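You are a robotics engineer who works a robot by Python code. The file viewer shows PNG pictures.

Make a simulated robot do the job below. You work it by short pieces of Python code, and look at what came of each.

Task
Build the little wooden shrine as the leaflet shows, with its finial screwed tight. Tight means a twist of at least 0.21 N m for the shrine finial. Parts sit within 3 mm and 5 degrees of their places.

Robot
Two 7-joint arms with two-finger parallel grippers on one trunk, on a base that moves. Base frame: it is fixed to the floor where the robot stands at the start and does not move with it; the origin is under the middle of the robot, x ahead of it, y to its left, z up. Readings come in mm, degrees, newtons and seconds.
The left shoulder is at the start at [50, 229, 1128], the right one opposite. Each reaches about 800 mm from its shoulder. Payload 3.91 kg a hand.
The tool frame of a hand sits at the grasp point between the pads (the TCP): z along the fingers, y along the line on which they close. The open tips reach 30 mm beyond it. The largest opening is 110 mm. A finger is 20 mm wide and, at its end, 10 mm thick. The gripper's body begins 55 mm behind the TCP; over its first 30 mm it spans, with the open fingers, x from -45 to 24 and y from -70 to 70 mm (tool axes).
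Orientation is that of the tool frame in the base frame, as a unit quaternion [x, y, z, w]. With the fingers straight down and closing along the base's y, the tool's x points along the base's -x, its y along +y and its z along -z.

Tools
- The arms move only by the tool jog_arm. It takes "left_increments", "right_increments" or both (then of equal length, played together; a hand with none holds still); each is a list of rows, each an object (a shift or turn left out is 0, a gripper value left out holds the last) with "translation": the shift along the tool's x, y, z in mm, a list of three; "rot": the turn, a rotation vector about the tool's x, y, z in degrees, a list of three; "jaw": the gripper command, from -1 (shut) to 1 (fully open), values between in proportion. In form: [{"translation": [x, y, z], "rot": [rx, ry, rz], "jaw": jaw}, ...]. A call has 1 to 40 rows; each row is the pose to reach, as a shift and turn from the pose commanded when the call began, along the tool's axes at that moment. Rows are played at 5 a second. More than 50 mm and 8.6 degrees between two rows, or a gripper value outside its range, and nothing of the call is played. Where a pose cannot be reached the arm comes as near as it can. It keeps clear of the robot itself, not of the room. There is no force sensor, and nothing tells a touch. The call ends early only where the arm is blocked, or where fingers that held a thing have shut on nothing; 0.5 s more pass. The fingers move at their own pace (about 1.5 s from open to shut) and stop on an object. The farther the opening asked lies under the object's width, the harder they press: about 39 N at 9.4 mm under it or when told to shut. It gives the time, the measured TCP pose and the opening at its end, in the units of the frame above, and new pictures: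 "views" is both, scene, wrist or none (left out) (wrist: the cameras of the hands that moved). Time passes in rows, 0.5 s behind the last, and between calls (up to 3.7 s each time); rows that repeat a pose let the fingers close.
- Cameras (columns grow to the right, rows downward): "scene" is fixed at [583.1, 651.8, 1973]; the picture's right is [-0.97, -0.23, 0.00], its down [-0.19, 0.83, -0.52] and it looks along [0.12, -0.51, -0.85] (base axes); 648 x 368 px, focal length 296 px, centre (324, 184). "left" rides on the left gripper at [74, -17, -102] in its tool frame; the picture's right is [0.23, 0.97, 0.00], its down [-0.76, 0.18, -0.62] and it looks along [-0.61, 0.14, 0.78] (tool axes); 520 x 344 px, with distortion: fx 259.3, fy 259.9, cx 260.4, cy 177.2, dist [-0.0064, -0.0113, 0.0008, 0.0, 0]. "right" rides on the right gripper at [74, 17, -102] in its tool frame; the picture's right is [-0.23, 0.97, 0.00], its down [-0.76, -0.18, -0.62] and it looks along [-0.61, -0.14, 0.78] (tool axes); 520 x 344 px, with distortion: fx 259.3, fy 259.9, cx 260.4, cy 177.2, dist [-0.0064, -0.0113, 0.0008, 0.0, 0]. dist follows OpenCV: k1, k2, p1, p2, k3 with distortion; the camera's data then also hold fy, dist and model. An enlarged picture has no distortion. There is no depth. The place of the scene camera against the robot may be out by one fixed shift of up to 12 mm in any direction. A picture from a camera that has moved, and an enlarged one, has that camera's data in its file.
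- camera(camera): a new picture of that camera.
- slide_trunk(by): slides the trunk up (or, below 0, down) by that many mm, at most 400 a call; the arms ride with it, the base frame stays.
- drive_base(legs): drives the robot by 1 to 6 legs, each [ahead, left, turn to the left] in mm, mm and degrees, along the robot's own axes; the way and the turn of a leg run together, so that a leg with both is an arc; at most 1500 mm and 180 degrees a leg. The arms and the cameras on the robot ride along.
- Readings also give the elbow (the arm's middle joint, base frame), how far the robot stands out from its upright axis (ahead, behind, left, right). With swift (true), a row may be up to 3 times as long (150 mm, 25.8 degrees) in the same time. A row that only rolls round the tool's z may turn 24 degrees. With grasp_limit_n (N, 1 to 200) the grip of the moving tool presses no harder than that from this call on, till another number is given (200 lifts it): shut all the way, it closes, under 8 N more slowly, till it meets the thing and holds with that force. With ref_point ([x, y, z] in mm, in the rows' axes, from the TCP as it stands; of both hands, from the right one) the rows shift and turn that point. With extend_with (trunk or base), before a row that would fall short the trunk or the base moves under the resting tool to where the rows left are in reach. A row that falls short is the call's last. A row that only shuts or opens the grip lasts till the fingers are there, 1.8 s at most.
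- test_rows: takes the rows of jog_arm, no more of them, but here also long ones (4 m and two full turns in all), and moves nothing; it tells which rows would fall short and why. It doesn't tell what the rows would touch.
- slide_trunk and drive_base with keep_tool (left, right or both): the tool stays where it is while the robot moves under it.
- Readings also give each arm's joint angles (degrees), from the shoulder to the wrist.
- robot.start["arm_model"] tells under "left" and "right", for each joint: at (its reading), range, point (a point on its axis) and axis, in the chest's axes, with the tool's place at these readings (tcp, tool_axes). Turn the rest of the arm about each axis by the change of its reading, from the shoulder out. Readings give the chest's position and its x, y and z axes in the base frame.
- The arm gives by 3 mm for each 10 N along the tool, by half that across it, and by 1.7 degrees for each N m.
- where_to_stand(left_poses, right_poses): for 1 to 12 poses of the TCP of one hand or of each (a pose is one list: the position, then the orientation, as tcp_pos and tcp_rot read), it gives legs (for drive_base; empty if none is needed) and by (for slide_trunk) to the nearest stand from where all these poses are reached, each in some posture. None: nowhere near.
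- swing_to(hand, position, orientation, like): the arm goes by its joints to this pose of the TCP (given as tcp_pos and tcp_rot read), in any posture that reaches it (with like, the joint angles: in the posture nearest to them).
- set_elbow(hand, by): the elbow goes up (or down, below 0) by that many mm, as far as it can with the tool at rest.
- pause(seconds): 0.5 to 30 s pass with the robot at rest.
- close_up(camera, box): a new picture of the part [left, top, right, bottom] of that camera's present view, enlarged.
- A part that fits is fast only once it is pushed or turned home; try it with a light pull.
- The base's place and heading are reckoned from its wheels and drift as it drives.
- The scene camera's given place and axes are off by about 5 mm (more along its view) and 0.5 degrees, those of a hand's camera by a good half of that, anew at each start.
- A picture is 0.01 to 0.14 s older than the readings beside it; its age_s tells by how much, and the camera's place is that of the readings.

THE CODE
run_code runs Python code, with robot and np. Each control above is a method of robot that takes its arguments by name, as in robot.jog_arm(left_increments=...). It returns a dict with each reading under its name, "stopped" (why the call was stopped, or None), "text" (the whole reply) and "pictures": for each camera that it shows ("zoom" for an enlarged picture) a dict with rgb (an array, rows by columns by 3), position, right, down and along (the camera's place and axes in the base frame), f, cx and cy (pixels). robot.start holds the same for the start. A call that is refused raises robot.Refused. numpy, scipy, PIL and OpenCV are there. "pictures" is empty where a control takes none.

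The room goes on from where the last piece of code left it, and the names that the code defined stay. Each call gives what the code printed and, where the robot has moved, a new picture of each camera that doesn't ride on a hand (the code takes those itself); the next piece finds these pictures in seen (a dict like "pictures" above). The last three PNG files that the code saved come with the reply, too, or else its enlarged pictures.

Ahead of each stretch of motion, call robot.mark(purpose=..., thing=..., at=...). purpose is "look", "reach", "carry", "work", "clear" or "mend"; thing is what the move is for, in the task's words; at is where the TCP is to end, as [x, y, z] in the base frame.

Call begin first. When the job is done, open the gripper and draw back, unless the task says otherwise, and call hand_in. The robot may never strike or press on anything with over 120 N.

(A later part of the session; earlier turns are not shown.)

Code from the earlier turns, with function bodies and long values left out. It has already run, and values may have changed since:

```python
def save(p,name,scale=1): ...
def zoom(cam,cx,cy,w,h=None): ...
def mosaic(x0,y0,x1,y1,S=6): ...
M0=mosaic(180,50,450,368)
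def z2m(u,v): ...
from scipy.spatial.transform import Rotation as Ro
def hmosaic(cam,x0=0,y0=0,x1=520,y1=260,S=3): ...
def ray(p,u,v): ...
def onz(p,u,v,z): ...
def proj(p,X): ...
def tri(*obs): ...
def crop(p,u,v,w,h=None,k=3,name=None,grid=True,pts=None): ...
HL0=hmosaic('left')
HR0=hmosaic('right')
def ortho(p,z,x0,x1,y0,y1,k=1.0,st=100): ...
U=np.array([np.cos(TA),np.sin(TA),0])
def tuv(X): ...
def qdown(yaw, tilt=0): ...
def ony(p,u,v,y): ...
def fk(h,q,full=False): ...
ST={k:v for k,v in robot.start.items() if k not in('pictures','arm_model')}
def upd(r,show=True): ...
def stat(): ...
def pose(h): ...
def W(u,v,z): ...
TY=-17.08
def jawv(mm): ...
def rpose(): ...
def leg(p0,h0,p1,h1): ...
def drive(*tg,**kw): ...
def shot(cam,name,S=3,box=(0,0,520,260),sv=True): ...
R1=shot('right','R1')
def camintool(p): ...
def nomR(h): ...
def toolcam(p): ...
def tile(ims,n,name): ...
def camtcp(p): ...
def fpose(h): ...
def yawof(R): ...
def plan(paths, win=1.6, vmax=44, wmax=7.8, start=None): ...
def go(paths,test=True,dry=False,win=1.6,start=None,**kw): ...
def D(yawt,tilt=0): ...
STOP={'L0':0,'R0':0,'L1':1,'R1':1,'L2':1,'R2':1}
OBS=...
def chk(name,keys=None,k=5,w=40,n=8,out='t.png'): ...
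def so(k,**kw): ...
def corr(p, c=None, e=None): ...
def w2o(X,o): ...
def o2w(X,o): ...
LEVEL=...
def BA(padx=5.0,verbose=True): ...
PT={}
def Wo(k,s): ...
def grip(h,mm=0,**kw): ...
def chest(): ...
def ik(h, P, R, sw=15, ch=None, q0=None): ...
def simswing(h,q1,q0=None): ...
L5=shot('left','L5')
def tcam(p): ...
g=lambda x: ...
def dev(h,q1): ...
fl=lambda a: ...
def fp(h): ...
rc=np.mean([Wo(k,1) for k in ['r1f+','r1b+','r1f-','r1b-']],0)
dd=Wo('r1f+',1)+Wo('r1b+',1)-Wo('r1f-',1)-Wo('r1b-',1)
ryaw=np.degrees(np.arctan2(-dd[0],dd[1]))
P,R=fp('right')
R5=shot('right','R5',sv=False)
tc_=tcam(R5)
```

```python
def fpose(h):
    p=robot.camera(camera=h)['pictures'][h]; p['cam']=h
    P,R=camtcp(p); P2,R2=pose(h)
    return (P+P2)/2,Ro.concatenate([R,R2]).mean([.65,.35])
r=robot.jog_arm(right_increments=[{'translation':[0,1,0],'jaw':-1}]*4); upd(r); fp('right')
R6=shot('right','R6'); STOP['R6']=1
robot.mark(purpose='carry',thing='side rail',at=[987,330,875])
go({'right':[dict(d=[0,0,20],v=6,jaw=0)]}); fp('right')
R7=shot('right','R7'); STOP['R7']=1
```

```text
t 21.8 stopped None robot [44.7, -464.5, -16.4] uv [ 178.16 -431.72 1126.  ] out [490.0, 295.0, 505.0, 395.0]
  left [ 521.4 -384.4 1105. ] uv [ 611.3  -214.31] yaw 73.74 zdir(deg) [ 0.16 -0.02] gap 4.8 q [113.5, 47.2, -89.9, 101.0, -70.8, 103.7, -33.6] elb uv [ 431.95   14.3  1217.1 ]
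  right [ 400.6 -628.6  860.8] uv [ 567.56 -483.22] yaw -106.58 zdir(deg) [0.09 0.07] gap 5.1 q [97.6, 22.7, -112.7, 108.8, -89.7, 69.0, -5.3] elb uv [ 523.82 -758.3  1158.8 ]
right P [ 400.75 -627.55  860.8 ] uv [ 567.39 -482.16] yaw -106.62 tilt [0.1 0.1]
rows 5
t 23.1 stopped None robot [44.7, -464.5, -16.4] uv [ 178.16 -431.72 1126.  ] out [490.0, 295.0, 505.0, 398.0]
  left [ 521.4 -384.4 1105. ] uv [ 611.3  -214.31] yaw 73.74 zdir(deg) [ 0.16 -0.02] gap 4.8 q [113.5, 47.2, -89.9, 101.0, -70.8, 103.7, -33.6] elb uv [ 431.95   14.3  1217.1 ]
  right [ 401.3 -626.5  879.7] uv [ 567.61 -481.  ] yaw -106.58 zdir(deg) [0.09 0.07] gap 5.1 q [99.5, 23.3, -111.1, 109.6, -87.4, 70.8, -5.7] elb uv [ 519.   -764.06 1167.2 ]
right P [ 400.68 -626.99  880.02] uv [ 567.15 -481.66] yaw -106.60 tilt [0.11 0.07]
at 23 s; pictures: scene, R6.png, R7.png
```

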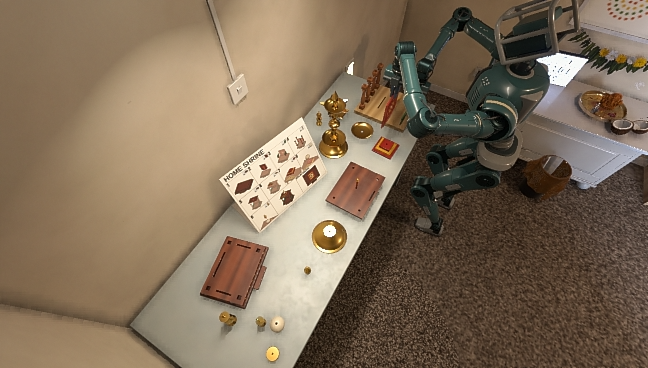

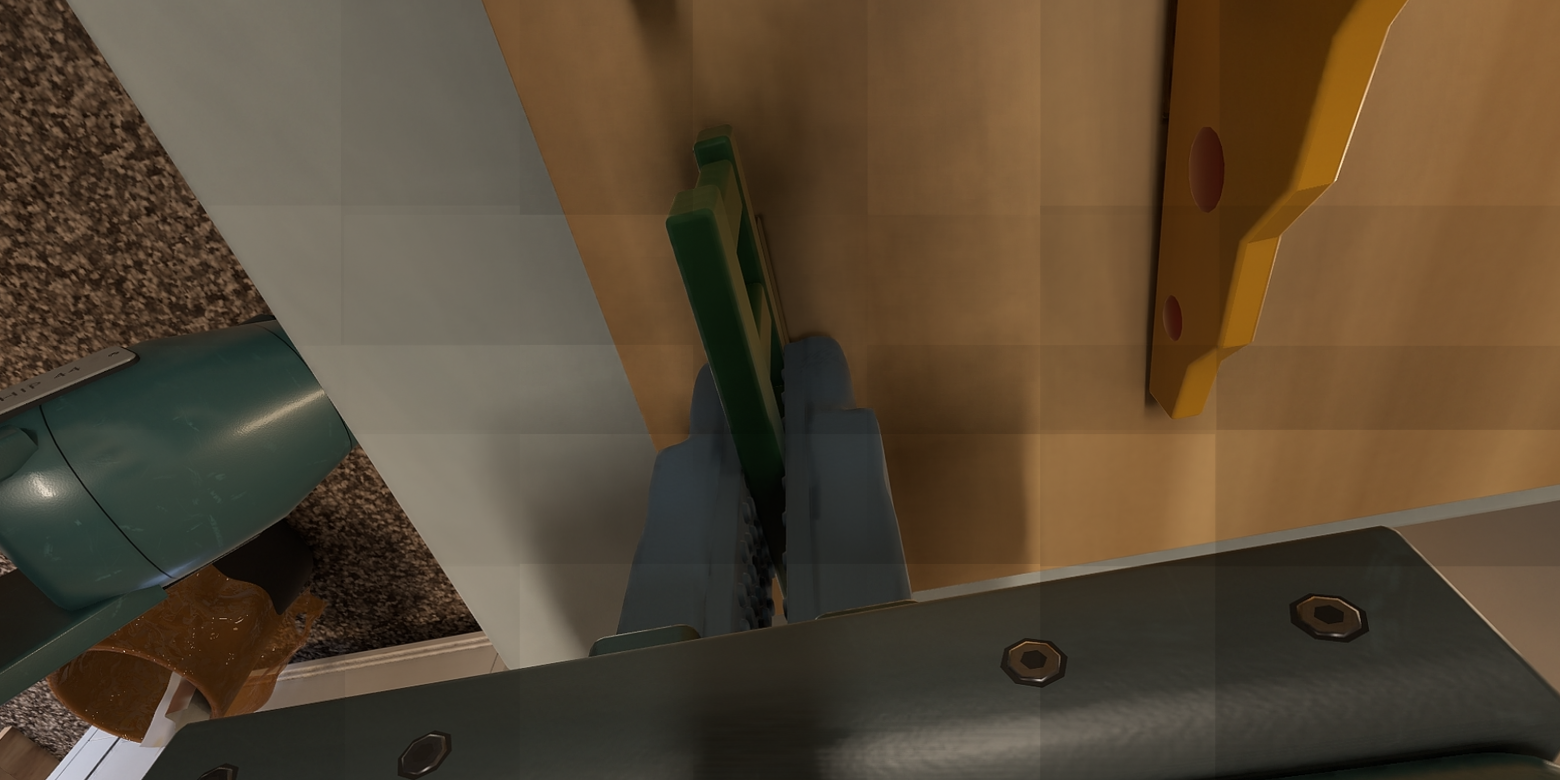

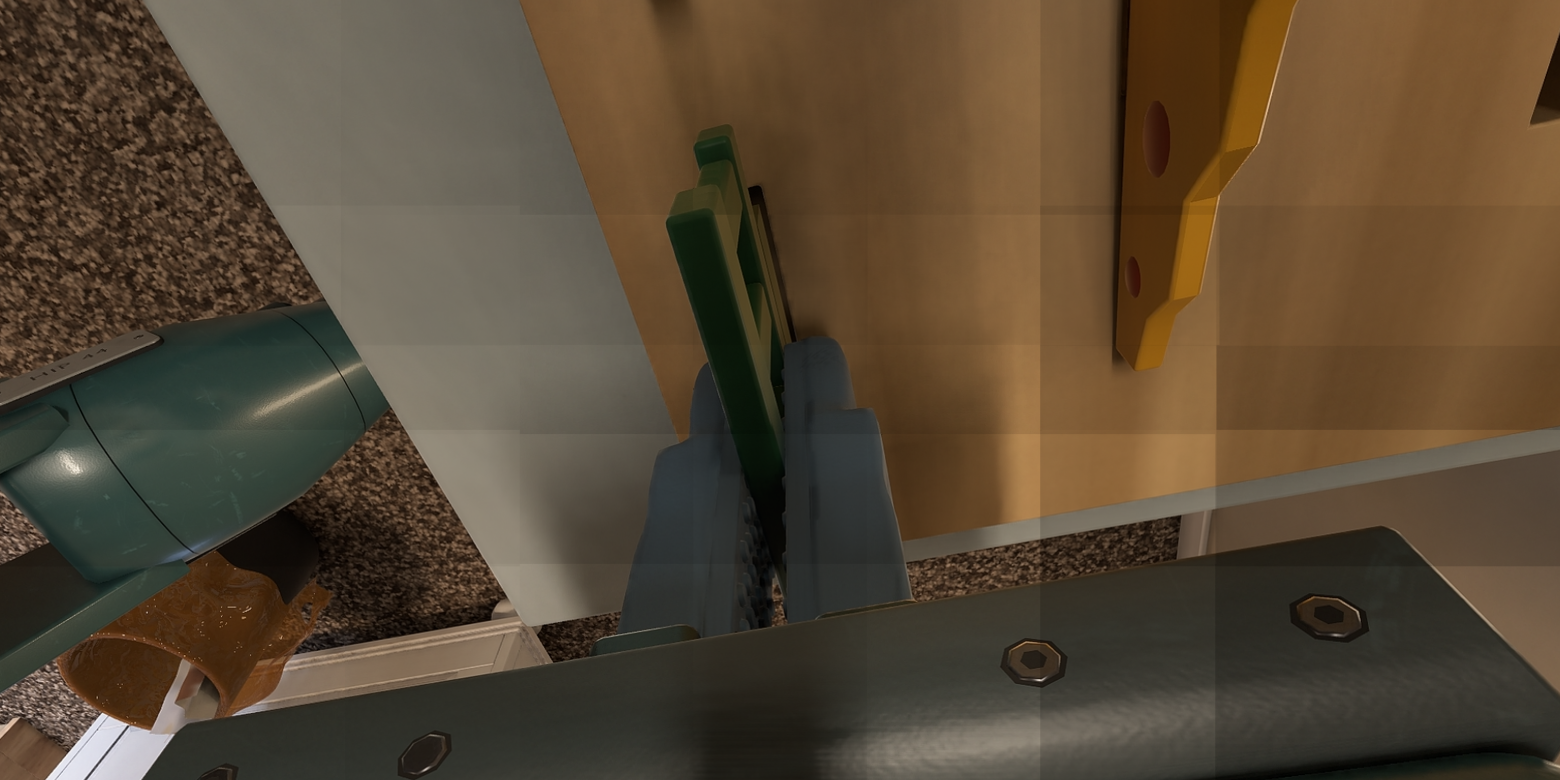

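```python
for zz in (150,200,250,300): print(zz,tuv(onz(corr(HR0),524,120,zz)),tuv(onz(corr(R1),1052,383,zz)),tuv(onz(corr(R1),1049,10,zz)))
def stand(u,v,hd,zc): return W(u,v,zc),Ro.from_euler('z',hd+TY,degrees=True)
for stn in [(310,560,5,1190),(320,550,5,1190),(320,560,0,1190)]:
    ch=stand(*stn); print(stn)
    for h,P,yw in [('left',W(883,711,998),105),('left',W(883,711,1040),105),('right',W(847,606,874),15),('left',ch[0]+ch[1].apply([400,70,-60]),95),('left',ch[0]+ch[1].apply([330,110,-60]),95)]:
        for sw in (10,30):
            q,L,e=ik(h,P,D(yw),sw,ch); print(' ',h,tuv(P),sw,q,'L %.0f'%L,tuv(e))
S2=hmosaic('scene',380,100,560,250,S=6); save(S2,'s.png')
```

```text
150 [ 555.09 -545.76  150.  ] [1049.04 -497.47  150.  ] [ 577.76 -499.24  150.  ]
200 [ 544.54 -531.72  200.  ] [1019.06 -510.81  200.  ] [ 570.55 -512.5   200.  ]
250 [ 534.   -517.69  250.  ] [ 989.07 -524.15  250.  ] [ 563.34 -525.75  250.  ]
300 [ 523.46 -503.65  300.  ] [ 959.09 -537.5   300.  ] [ 556.12 -539.01  300.  ]
(310, 560, 5, 1190)
  left [883. 711. 998.] 10 [  94.86   15.3  -100.14   59.57  -81.44   84.79  -36.53] L 549 [ 636.6   881.45 1212.26]
  left [883. 711. 998.] 30 [ 104.28   11.96 -119.85   59.57  -63.6    75.2   -39.59] L 549 [ 634.39  865.69 1256.  ]
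  left [ 883.  711. 1040.] 10 [ 98.79  15.12 -99.07  58.95 -79.25  88.64 -36.97] L 551 [ 634.61  880.26 1233.36]
  left [ 883.  711. 1040.] 30 [ 108.17   11.97 -118.82   58.95  -61.53   79.26  -40.33] L 551 [ 629.17  865.16 1276.5 ]
  right [847. 606. 874.] 10 [  83.07    2.96 -104.61   57.48  -87.83   73.7  -134.91] L 554 [ 686.    366.32 1147.56]
  right [847. 606. 874.] 30 [  91.72   -0.8  -122.43   57.48  -69.6    64.15 -136.95] L 554 [ 686.63  384.38 1188.56]
  left [ 702.38  664.6  1130.  ] 10 [111.9   27.96 -91.8  104.33 -69.16  93.41 -13.3 ] L 406 [ 590.7   942.55 1294.99]
  left [ 702.38  664.6  1130.  ] 30 [ 128.85   24.73 -112.02  104.33  -56.65   79.15  -20.59] L 406 [ 559.15  924.91 1365.61]
  left [ 629.16  698.34 1130.  ] 10 [115.48  38.4  -90.63 122.   -65.    92.27  -6.01] L 331 [ 554.18  988.73 1299.64]
  left [ 629.16  698.34 1130.  ] 30 [ 136.47   34.75 -113.47  122.    -54.85   76.9   -14.9 ] L 331 [ 513.42  969.91 1376.72]
(320, 550, 5, 1190)
  left [883. 711. 998.] 10 [  95.31   18.42 -100.34   64.21  -81.67   84.44  -35.07] L 538 [ 641.13  887.56 1214.17]
  left [883. 711. 998.] 30 [ 105.5    14.79 -120.36   64.21  -64.18   74.15  -38.28] L 538 [ 639.01  870.46 1261.51]
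  left [ 883.  711. 1040.] 10 [ 99.29  18.26 -99.31  63.63 -79.27  88.27 -35.52] L 539 [ 638.99  886.47 1235.3 ]
  left [ 883.  711. 1040.] 30 [ 109.46   14.83 -119.36   63.63  -61.91   78.2   -39.09] L 539 [ 633.28  870.02 1282.06]
  right [847. 606. 874.] 10 [  83.2     2.22 -104.83   58.96  -88.1    73.6  -132.65] L 551 [ 695.66  360.31 1148.14]
  right [847. 606. 874.] 30 [  92.03   -1.65 -122.41   58.96  -69.99   63.82 -134.68] L 551 [ 695.89  378.9  1190.27]
  left [ 712.38  654.6  1130.  ] 10 [111.9   27.96 -91.8  104.33 -69.16  93.41 -13.3 ] L 406 [ 600.7   932.55 1294.99]
  left [ 712.38  654.6  1130.  ] 30 [ 128.85   24.73 -112.02  104.33  -56.65   79.15  -20.59] L 406 [ 569.15  914.91 1365.61]
  left [ 639.16  688.34 1130.  ] 10 [115.48  38.4  -90.63 122.   -65.    92.27  -6.01] L 331 [ 564.18  978.73 1299.64]
  left [ 639.16  688.34 1130.  ] 30 [ 136.47   34.75 -113.47  122.    -54.85   76.9   -14.9 ] L 331 [ 523.42  959.91 1376.72]
(320, 560, 0, 1190)
  left [883. 711. 998.] 10 [  96.16   25.81 -101.04   71.32  -82.04   83.92  -30.45] L 519 [ 656.33  906.28 1217.01]
  left [883. 711. 998.] 30 [ 107.77   21.58 -122.16   71.32  -65.17   72.59  -33.85] L 519 [ 653.64  887.3  1269.7 ]
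  left [ 883.  711. 1040.] 10 [ 100.35   25.65 -100.25   70.78  -79.31   87.72  -30.92] L 520 [ 653.89  905.42 1238.19]
  left [ 883.  711. 1040.] 30 [ 111.94   21.59 -121.4    70.78  -62.55   76.64  -34.78] L 520 [ 647.05  887.21 1290.32]
  right [847. 606. 874.] 10 [  82.66   -4.36 -105.11   52.45  -86.96   74.04 -137.65] L 565 [ 674.43  373.79 1145.55]
  right [847. 606. 874.] 30 [  90.64   -7.85 -122.31   52.45  -68.35   65.3  -139.69] L 565 [ 674.86  390.05 1182.7 ]
  left [ 720.  630. 1130.] 10 [111.9   27.96 -91.8  104.33 -69.16  93.41  -8.3 ] L 406 [ 632.97  916.63 1294.99]
  left [ 720.  630. 1130.] 30 [ 128.85   24.73 -112.02  104.33  -56.65   79.15  -15.59] L 406 [ 600.01  901.81 1365.61]
  left [ 650.  670. 1130.] 10 [115.48  38.4  -90.63 122.   -65.    92.27  -1.01] L 331 [ 600.62  965.81 1299.64]
  left [ 650.  670. 1130.] 30 [ 136.47   34.75 -113.47  122.    -54.85   76.9    -9.9 ] L 331 [ 558.37  950.62 1376.72]
at 23 s; pictures: s.png
```

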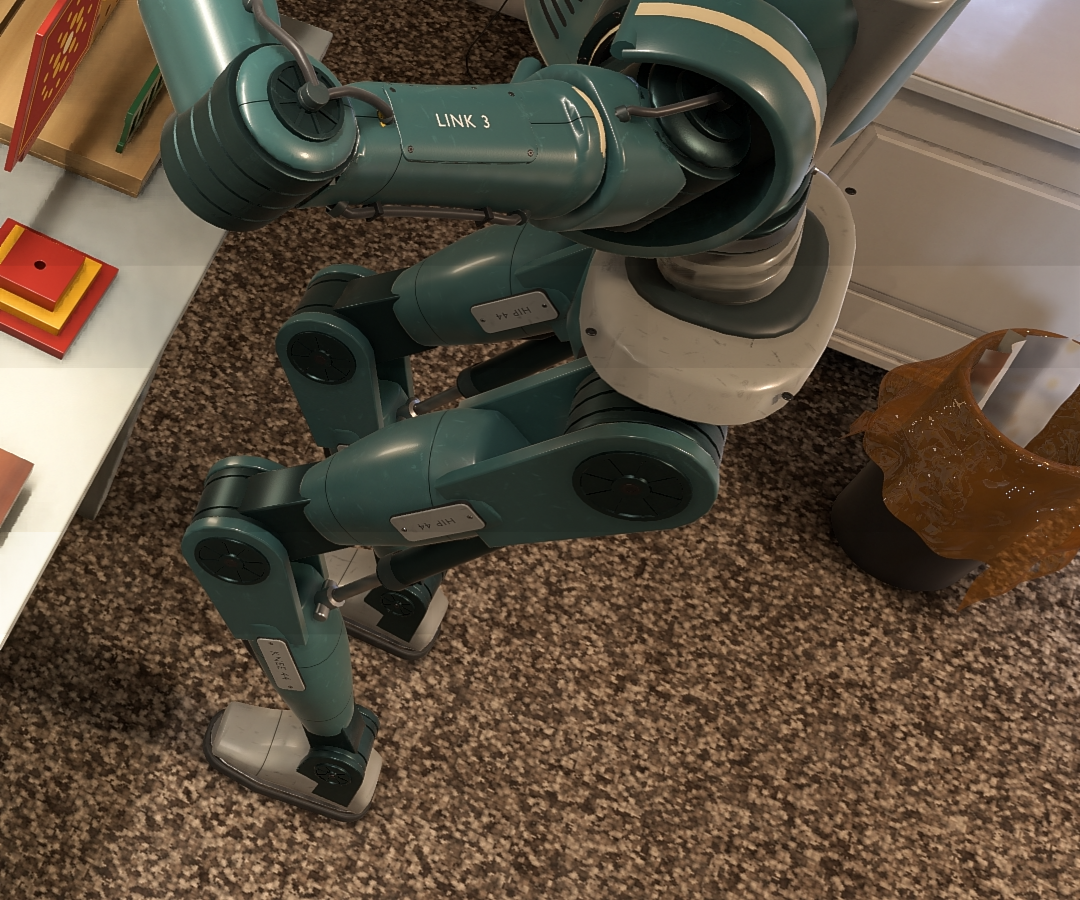

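```python
def RR(x,y,z):
    c,Rc=chest(); p=c+Rc.apply([x,y,0]); p[2]=z; return p
r=go({'right':[dict(d=[0,0,50],jaw=0),dict(P=RR(345,-205,1010),R=D(0))],'left':[dict(d=[0,0,0],jaw=0),dict(P=RR(370,55,1105),v=30)]})
if r and ST['left_finger_gap']>3:
    drive((315,540,3))
    L6=shot('left','L6'); R8=shot('right','R8'); STOP.update(L6=2,R8=2)
```

```text
rows 14
t 26.4 stopped None robot [44.7, -464.5, -16.4] uv [ 178.16 -431.72 1126.4 ] out [424.0, 295.0, 401.0, 541.0]
  left [ 411.7 -518.3 1104.9] uv [ 545.77 -374.52] yaw 73.74 zdir(deg) [ 0.16 -0.02] gap 4.8 q [115.5, 25.8, -87.3, 105.9, -64.2, 96.6, -7.6] elb uv [ 488.2   -85.69 1252.3 ]
  right [ 315.8 -759.7 1011. ] uv [ 525.   -633.44] yaw -17.02 zdir(deg) [0. 0.] gap 5.1 q [112.0, 57.6, -98.9, 127.9, -74.8, 90.6, -110.0] elb uv [ 403.48 -908.67 1194.3 ]
legs [[166.49 967.16   2.5 ]]
t 33.8 stopped stopped in leg 1: the robot was blocked (the scanner: something stands in the base's way); the commanded pose is now the measured one robot [185.6, -171.4, -15.4] uv [ 228.2  -107.73 1128.2 ] out [424.0, 295.0, 401.0, 541.0]
  left [ 556.4 -216.8 1105. ] uv [595.54 -43.82] yaw 74.72 zdir(deg) [0.18 0.14] gap 4.8 q [115.5, 25.8, -87.3, 106.0, -64.2, 96.6, -7.5] elb uv [ 528.28  245.9  1251.3 ]
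  right [ 464.3 -461.7 1011.6] uv [ 579.43 -304.97] yaw -16.10 zdir(deg) [ 0.11 -0.02] gap 5.1 q [112.0, 57.5, -98.9, 127.9, -74.9, 90.5, -110.0] elb uv [ 459.49 -581.28 1192.1 ]
at 34 s; pictures: scene, L6.png, R8.png
```

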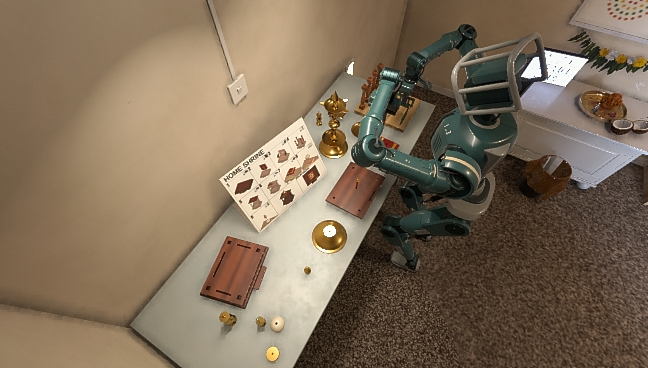

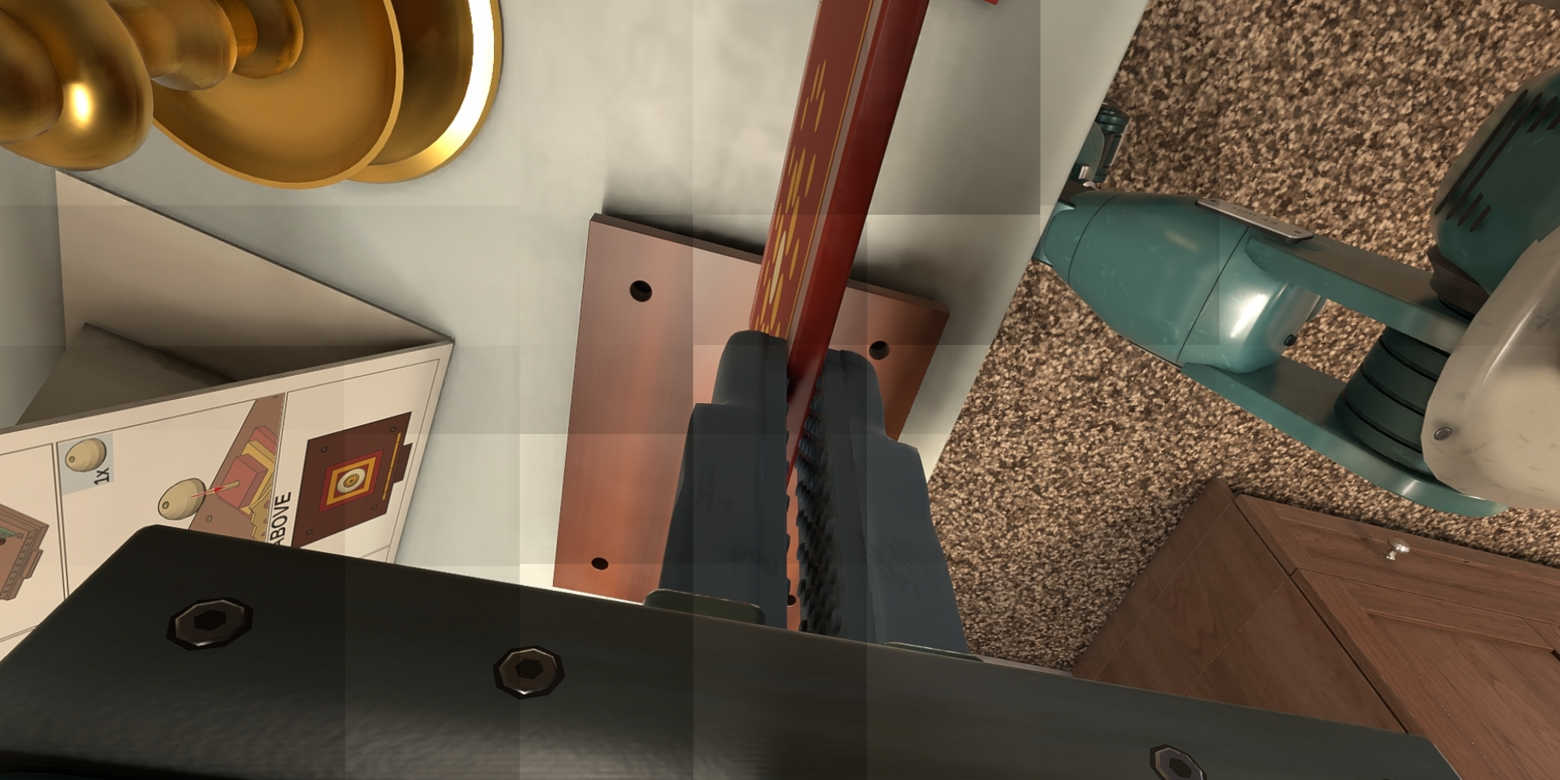

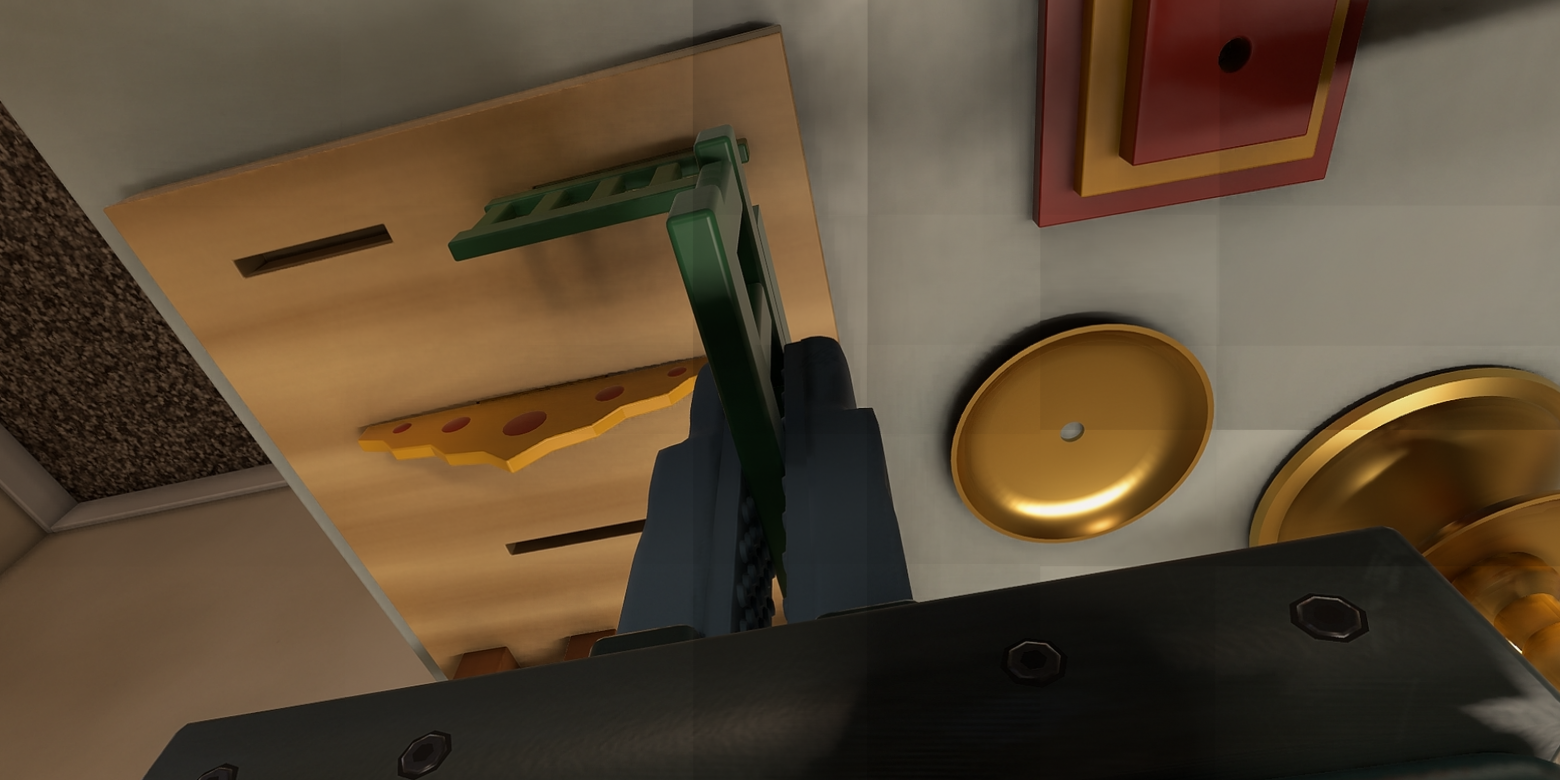

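```python
def endstand(legs):
    p,h=rpose(); p=p.copy()
    for a,b,t in legs:
        th=np.radians(t); k=1 if abs(th)<1e-6 else np.sin(th/2)/(th/2); an=np.radians(h)+th/2
        p=p+k*np.array([np.cos(an)*a-np.sin(an)*b,np.sin(an)*a+np.cos(an)*b]); h+=t
    return np.r_[tuv(np.r_[p,0])[:2],h-TY]
def wts(**kw):
    r=robot.where_to_stand(**{h+'_poses':[fl(list(P)+list(R.as_quat())) for P,R in ps] for h,ps in kw.items()})
    return r['text'].replace('\n',' '), (endstand(r['legs']) if r.get('legs') is not None else None)
print(wts(left=[(W(883,711,998),D(105))]))
print(wts(right=[(W(847,606,874),D(15))]))
print(wts(left=[(W(883,711,998),D(105))],right=[(W(847,606,874),D(15))]))
for u in (820,860,900,940,1000,1100):
    print(u,wts(left=[(W(u,121,1000),D(90))],right=[(W(u,-337,1000),D(-90))]))
for u in (900,1000,1050,1100,1200):
    print(u,wts(left=[(W(u,121,1000),D(90))]))
S2=hmosaic('scene',330,150,510,300,S=6); save(S2,'s.png')
```

```text
('legs: [[-75.0, 675.0, 0.0], [0.0, 0.0, -60.0]] by: 0.0', array([135.71, 565.1 , -58.51]))
('legs: [[-75.0, 750.0, 0.0], [0.0, 0.0, 60.0]] by: 0.0', array([133.76, 640.07,  61.49]))
('legs: None by: None', None)
820 ('legs: [] by: 0.0', array([ 228.2 , -107.73,    1.49]))
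860 ('legs: None by: None', None)
900 ('legs: None by: None', None)
940 ('legs: None by: None', None)
1000 ('legs: None by: None', None)
1100 ('legs: None by: None', None)
900 ('legs: [[-75.0, 75.0, 0.0], [0.0, 0.0, -60.0]] by: 0.0', array([151.28, -34.7 , -58.51]))
1000 ('legs: None by: None', None)
1050 ('legs: None by: None', None)
1100 ('legs: None by: None', None)
1200 ('legs: None by: None', None)
at 34 s; pictures: scene, s.png
```

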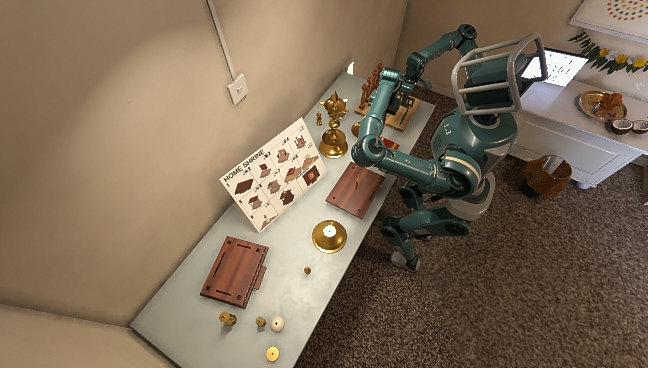

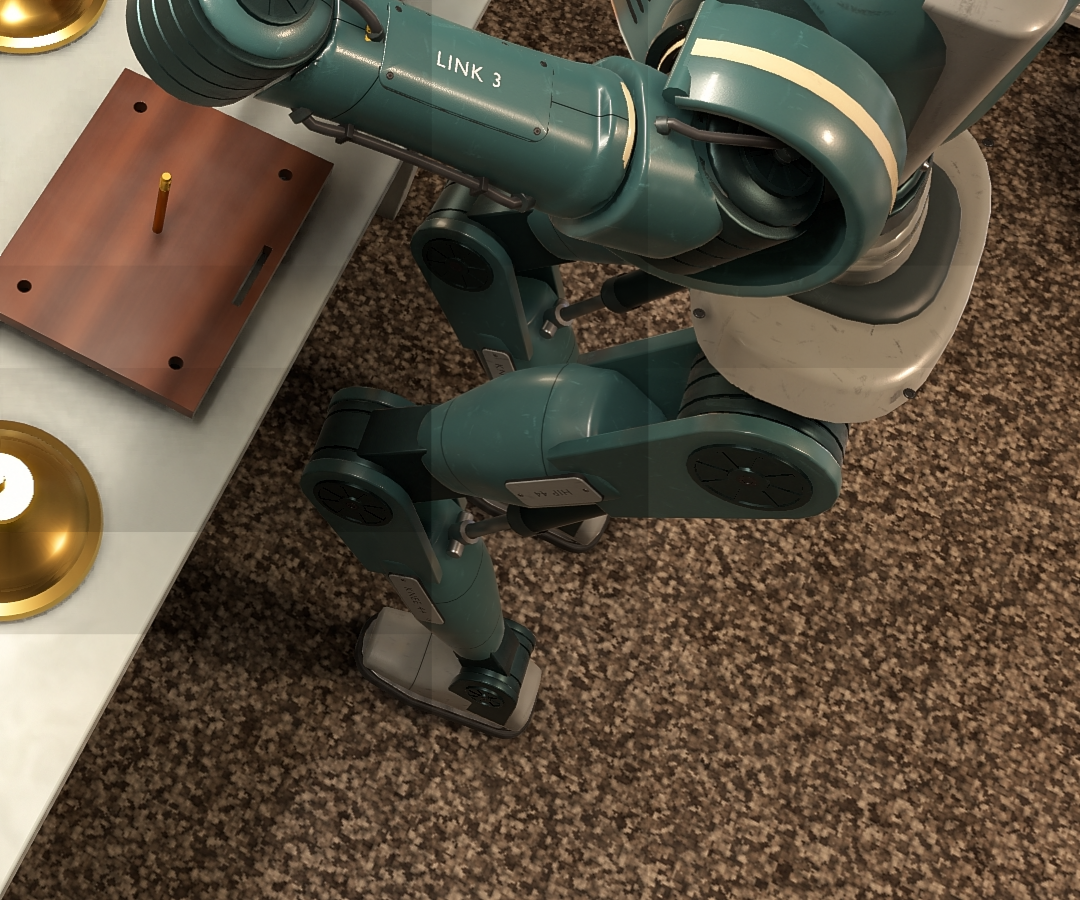

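```python
for u in (920,940,960,975,990):
    for v in (121,700):
        print(u,v,wts(left=[(W(u,v,950),D(120))]),wts(right=[(W(u,v,950),D(-120))]))
for u in (830,840,850):
    print(u,wts(left=[(W(u,121,1000),D(90))],right=[(W(u,-337,1000),D(-90))]))
for u in (740,780,820):
    print(u,wts(left=[(W(u,721,1000),D(90))],right=[(W(u,263,1000),D(-90))]))
```

```text
920 121 ('legs: [[-75.0, 75.0, 0.0], [0.0, 0.0, -60.0]] by: 0.0', array([151.28, -34.7 , -58.51])) ('legs: [[-75.0, 225.0, 0.0], [0.0, 0.0, 60.0]] by: 0.0', array([147.39, 115.25,  61.49]))
920 700 ('legs: [[-75.0, 675.0, 0.0], [0.0, 0.0, -60.0]] by: 0.0', array([135.71, 565.1 , -58.51])) ('legs: [[-75.0, 825.0, 0.0], [0.0, 0.0, 60.0]] by: 0.0', array([131.82, 715.05,  61.49]))
940 121 ('legs: [[-75.0, 75.0, 0.0], [0.0, 0.0, -60.0]] by: 0.0', array([151.28, -34.7 , -58.51])) ('legs: [[-75.0, 225.0, 0.0], [0.0, 0.0, 60.0]] by: 0.0', array([147.39, 115.25,  61.49]))
940 700 ('legs: None by: None', None) ('legs: [[-75.0, 750.0, 0.0], [0.0, 0.0, 90.0]] by: 0.0', array([133.76, 640.07,  91.49]))
960 121 ('legs: None by: None', None) ('legs: None by: None', None)
960 700 ('legs: None by: None', None) ('legs: None by: None', None)
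975 121 ('legs: None by: None', None) ('legs: None by: None', None)
975 700 ('legs: None by: None', None) ('legs: None by: None', None)
990 121 ('legs: None by: None', None) ('legs: None by: None', None)
990 700 ('legs: None by: None', None) ('legs: None by: None', None)
830 ('legs: [] by: 0.0', array([ 228.2 , -107.73,    1.49]))
840 ('legs: [] by: 0.0', array([ 228.2 , -107.73,    1.49]))
850 ('legs: [] by: 0.0', array([ 228.2 , -107.73,    1.49]))
740 ('legs: [[-75.0, 525.0, 0.0]] by: 0.0', array([139.6 , 415.15,   1.49]))
780 ('legs: None by: None', None)
820 ('legs: None by: None', None)
at 34 s; pictures: scene
```

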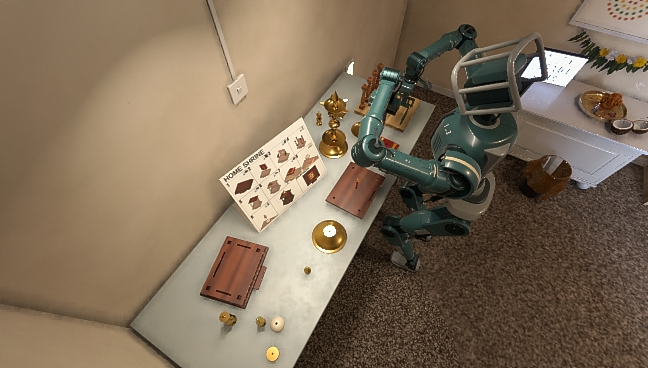

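```python
for p,pts in ((L6,[(1220,478),(1075,675),(1555,535)]),(L5,[(1186,541),(1085,675),(1555,618)])):
    print([tuv(onz(corr(p),*a,0)) for a in pts])
print(tuv(onz(corr(L6),1238,495,60)),tuv(onz(corr(L5),1198,559,60)))
print(tuv(tri((corr(L6),1396,552),(corr(L5),1347,613))[0]))
print('wall',tuv(onz(corr(HL0),1243,330,0)),tuv(onz(corr(HL0),1555,8,0)))
S3=robot.camera(camera='scene')['pictures']['scene']; S3['cam']='scene'
print(tuv(onz(corr(S3),130,326,797)),[tuv(onz(corr(S3),u,367,0)) for u in (300,400,500,600,647)])
```

```text
[array([-385.49,  481.52,    0.  ]), array([-393.72, 1054.29,    0.  ]), array([-1102.39,   428.09,     0.  ])]
[array([-383.63,  476.55,    0.  ]), array([-380.55,  890.85,    0.  ]), array([-1270.57,   471.99,     0.  ])]
[-389.17  476.03   60.  ] [-380.41  473.     60.  ]
[-647.2   462.73  152.41]
wall [ 490.63 1048.95    0.  ] [   4.66 1033.86    0.  ]
[1036.79 1042.76  797.  ] [array([485.1 , 873.22,   0.  ]), array([ -5.3 , 587.93,   0.  ]), array([-494.56,  303.3 ,    0.  ]), array([-982.69,   19.32,    0.  ]), array([-1211.73,  -113.92,     0.  ])]
at 34 s; pictures: none, as the robot has not moved
```

```python
robot.mark(purpose='carry',thing='back panel',at=[1053,420,995])
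drive((192,530,-25))
L7=shot('left','L7'); STOP.update(L7=3)
```

```text
legs [[-166.86  622.5   -26.49]]
t 39.6 stopped None robot [337.5, 448.3, -41.1] uv [ 193.25  531.4  1127.8 ] out [424.0, 295.0, 401.0, 541.0]
  left [ 653.2  251.  1105.1] uv [550.67 431.78] yaw 49.18 zdir(deg) [ 0.2  -0.16] gap 4.8 q [115.5, 25.8, -87.3, 106.0, -64.2, 96.6, -7.5] elb uv [ 615.76  721.47 1252.8 ]
  right [ 464.1   69.1 1011.3] uv [423.34 202.36] yaw -41.69 zdir(deg) [0. 0.] gap 5.1 q [112.0, 57.5, -98.9, 127.9, -74.9, 90.6, -110.0] elb uv [ 198.36    3.72 1194.  ]
at 40 s; pictures: scene, L7.png
```

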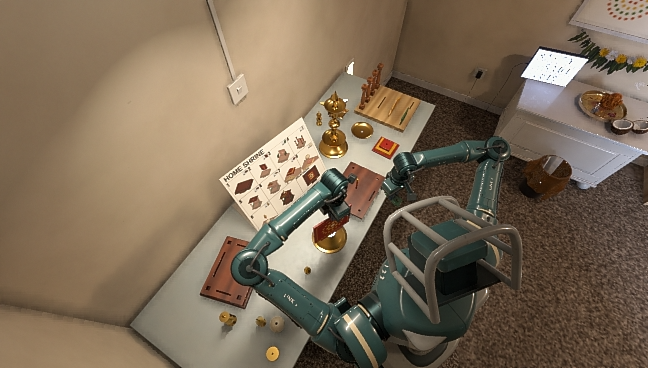

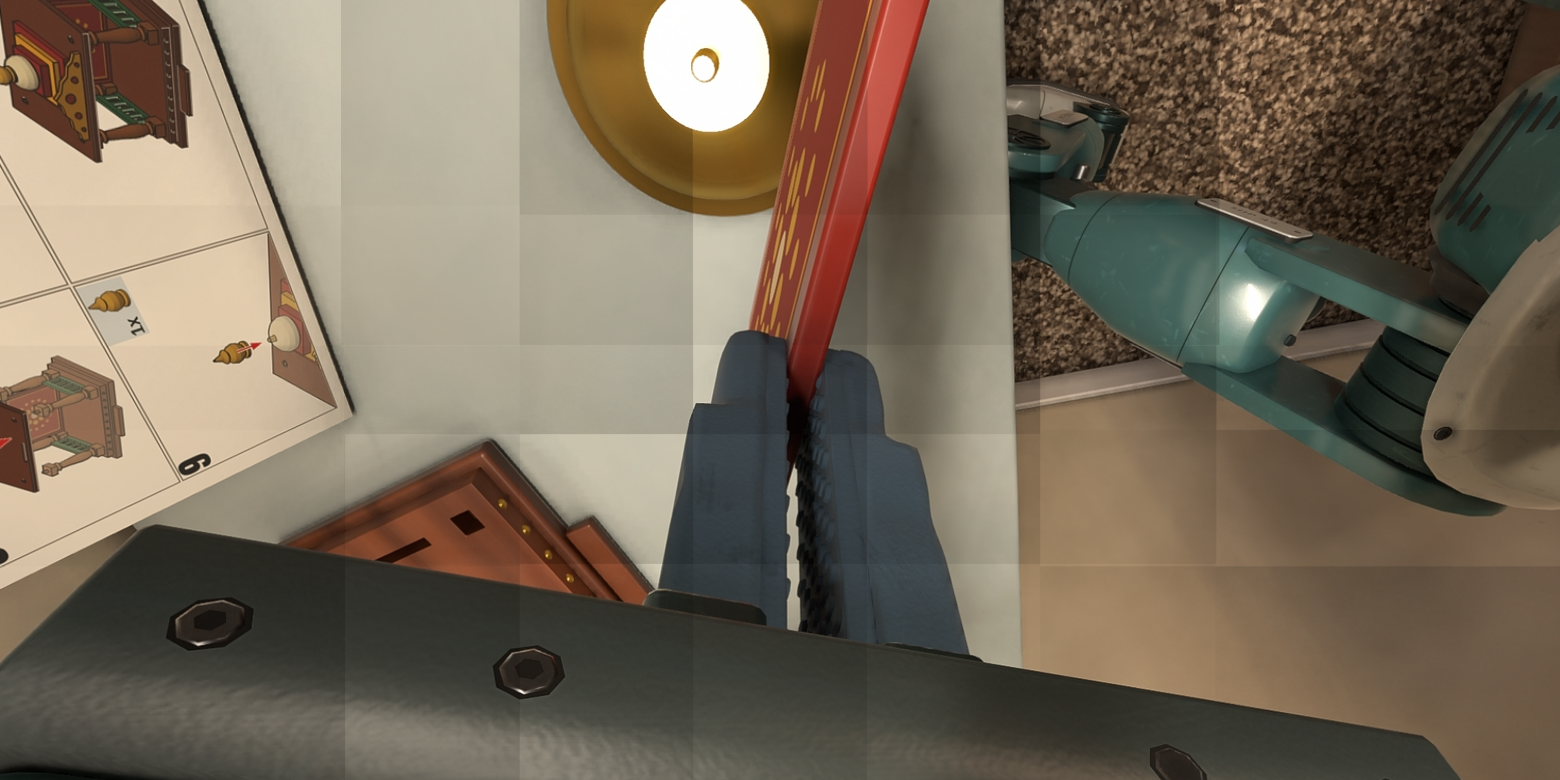

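```python
S4=shot('scene','S4',S=6,box=(290,185,398,260),sv=False); crop(S4,250,230,330,300,k=4,name='s.png')
R9=shot('right','R9',sv=False); STOP['R9']=3
print(onz(corr(L7),466,523,835),onz(corr(M0),469,1202,835), onz(corr(L7),703,68,PT['stud'][2]),PT['stud'])
go({'left':[dict(P=[1005,420,1050],R=qdown(88),jaw=0,v=36)]})
L8=shot('left','L8'); STOP['L8']=3; fp('left')
```

```text
[925.42 354.03 835.  ] [929.56 330.95 835.  ] [669.36 213.2  872.02] [669.17 196.13 872.02]
rows 13
t 42.7 stopped None robot [337.5, 448.2, -41.1] uv [ 193.09  530.2  1126.2 ] out [607.0, 295.0, 535.0, 541.0]
  left [1004.1  419.5 1050. ] uv [836.6  695.91] yaw 87.89 zdir(deg) [0.17 0.16] gap 4.8 q [108.7, 55.6, -98.3, 71.4, -82.6, 100.2, -35.3] elb uv [ 596.23  869.46 1185.2 ]
  right [ 464.2   68.7 1011.2] uv [423.55 202.01] yaw -41.69 zdir(deg) [0. 0.] gap 5.1 q [112.1, 57.5, -98.8, 127.8, -74.7, 90.7, -110.0] elb uv [ 201.24    2.83 1192.6 ]
left P [1004.14  419.57 1050.48] uv [836.63 695.99] yaw 87.94 tilt [0.26 0.23]
at 43 s; pictures: scene, s.png, L8.png
```

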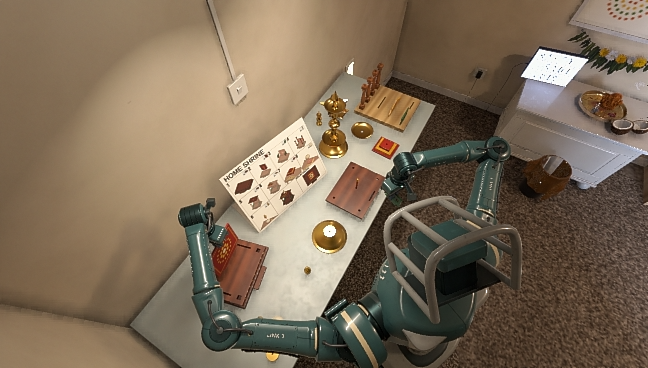

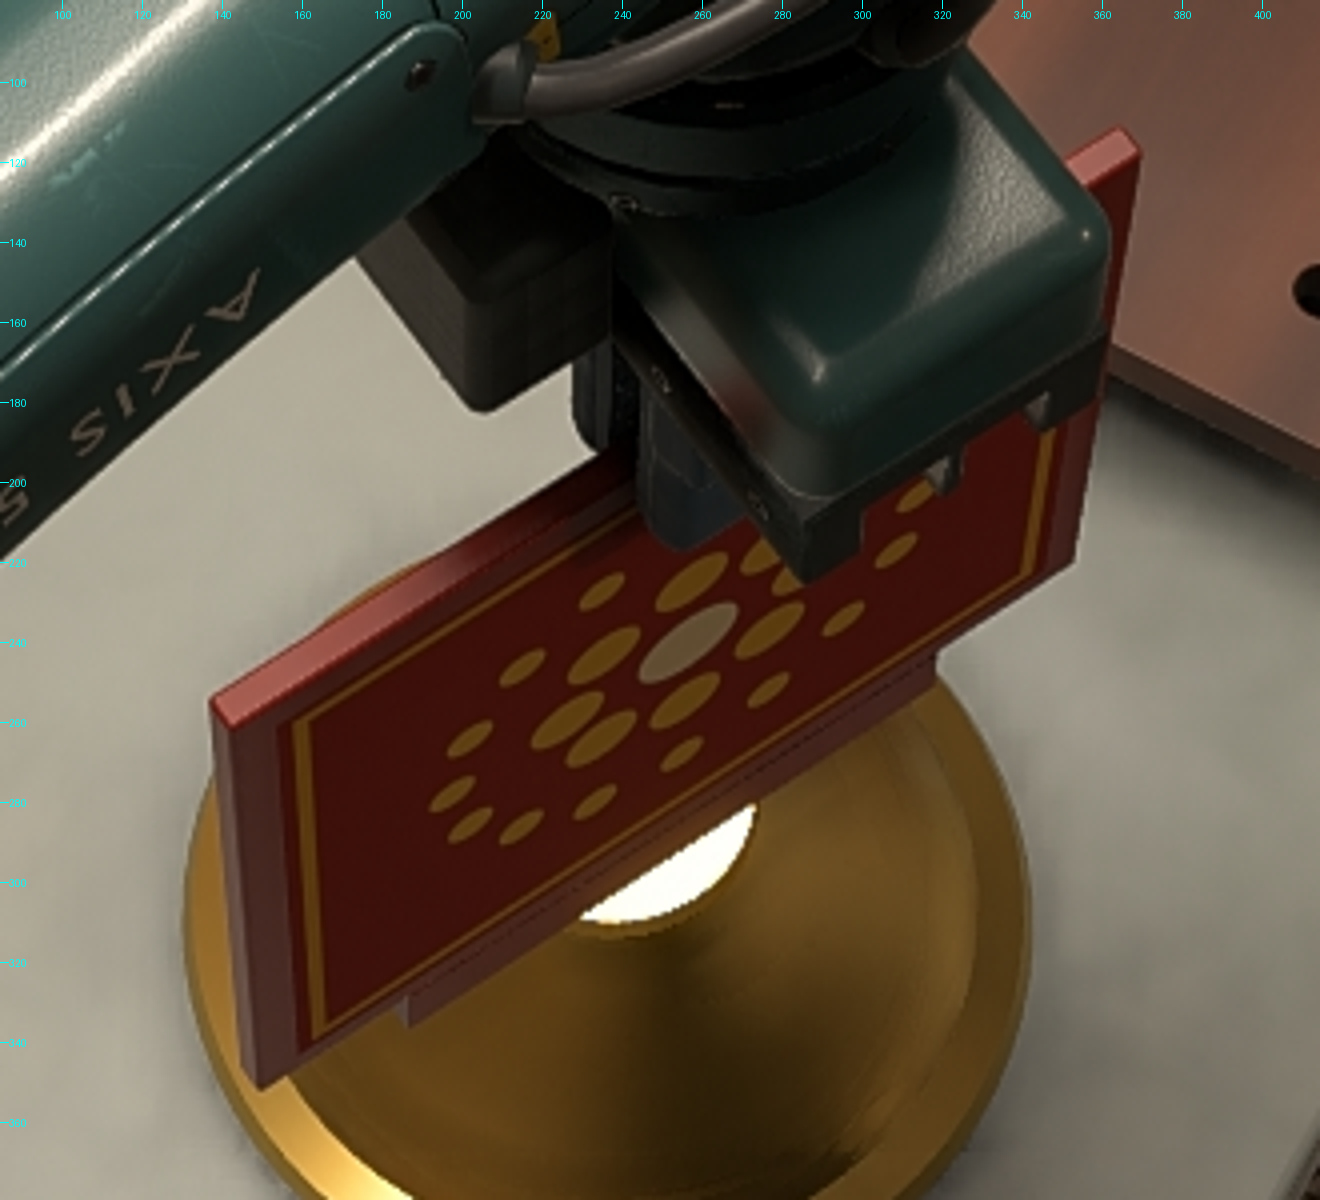

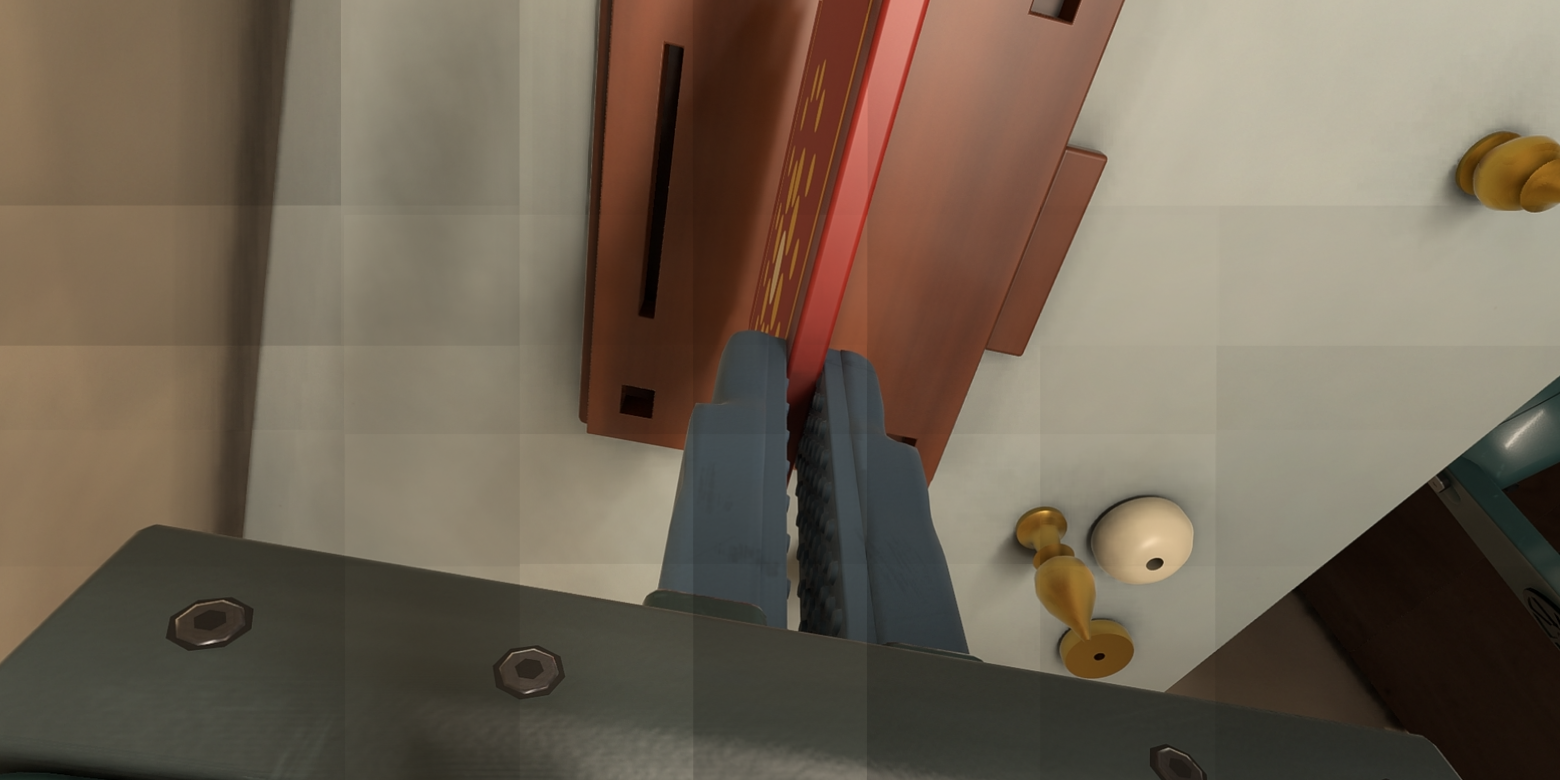

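```python
S5=shot('scene','S5',S=6,box=(180,205,288,320),sv=False); crop(S5,330,380,460,580,k=3,name='s.png')
so('bs-b',L8=(664,42),M0=(264,1211)); so('bs-f',L8=(685,45),M0=(273,1214)); so('bs+b',L8=(638,316),M0=(196,1361)); so('bs+f',L8=(654,318),M0=(206,1364))
so('hb+1',L8=(622,385),M0=(163,1414)); so('hb+2',L8=(655,390),M0=(185,1421)); so('hb+3',L8=(653,419),M0=(176,1444)); so('hb+4',L8=(620,414),M0=(153,1437))
so('hf-3',L8=(1074,26),M0=(476,1216),L7=(466,536)); so('hf-4',L8=(1028,13),M0=(454,1210),L7=(449,517)); so('hf-1',M0=(463,1189),L7=(469,509)); so('hf-2',M0=(485,1195),L7=(486,527))
so('domeh',L8=(1155,564),M0=(578,1641)); so('disc',L8=(1099,656.5)); so('stud',L7=(703,68))
chk(['M0','L7','L8'],keys=[k for k in OBS if k[:2] in('bs','hb','hf','do','di') and k!='dish']+['stud'])
```

```text
at 43 s; pictures: s.png, t.png
```

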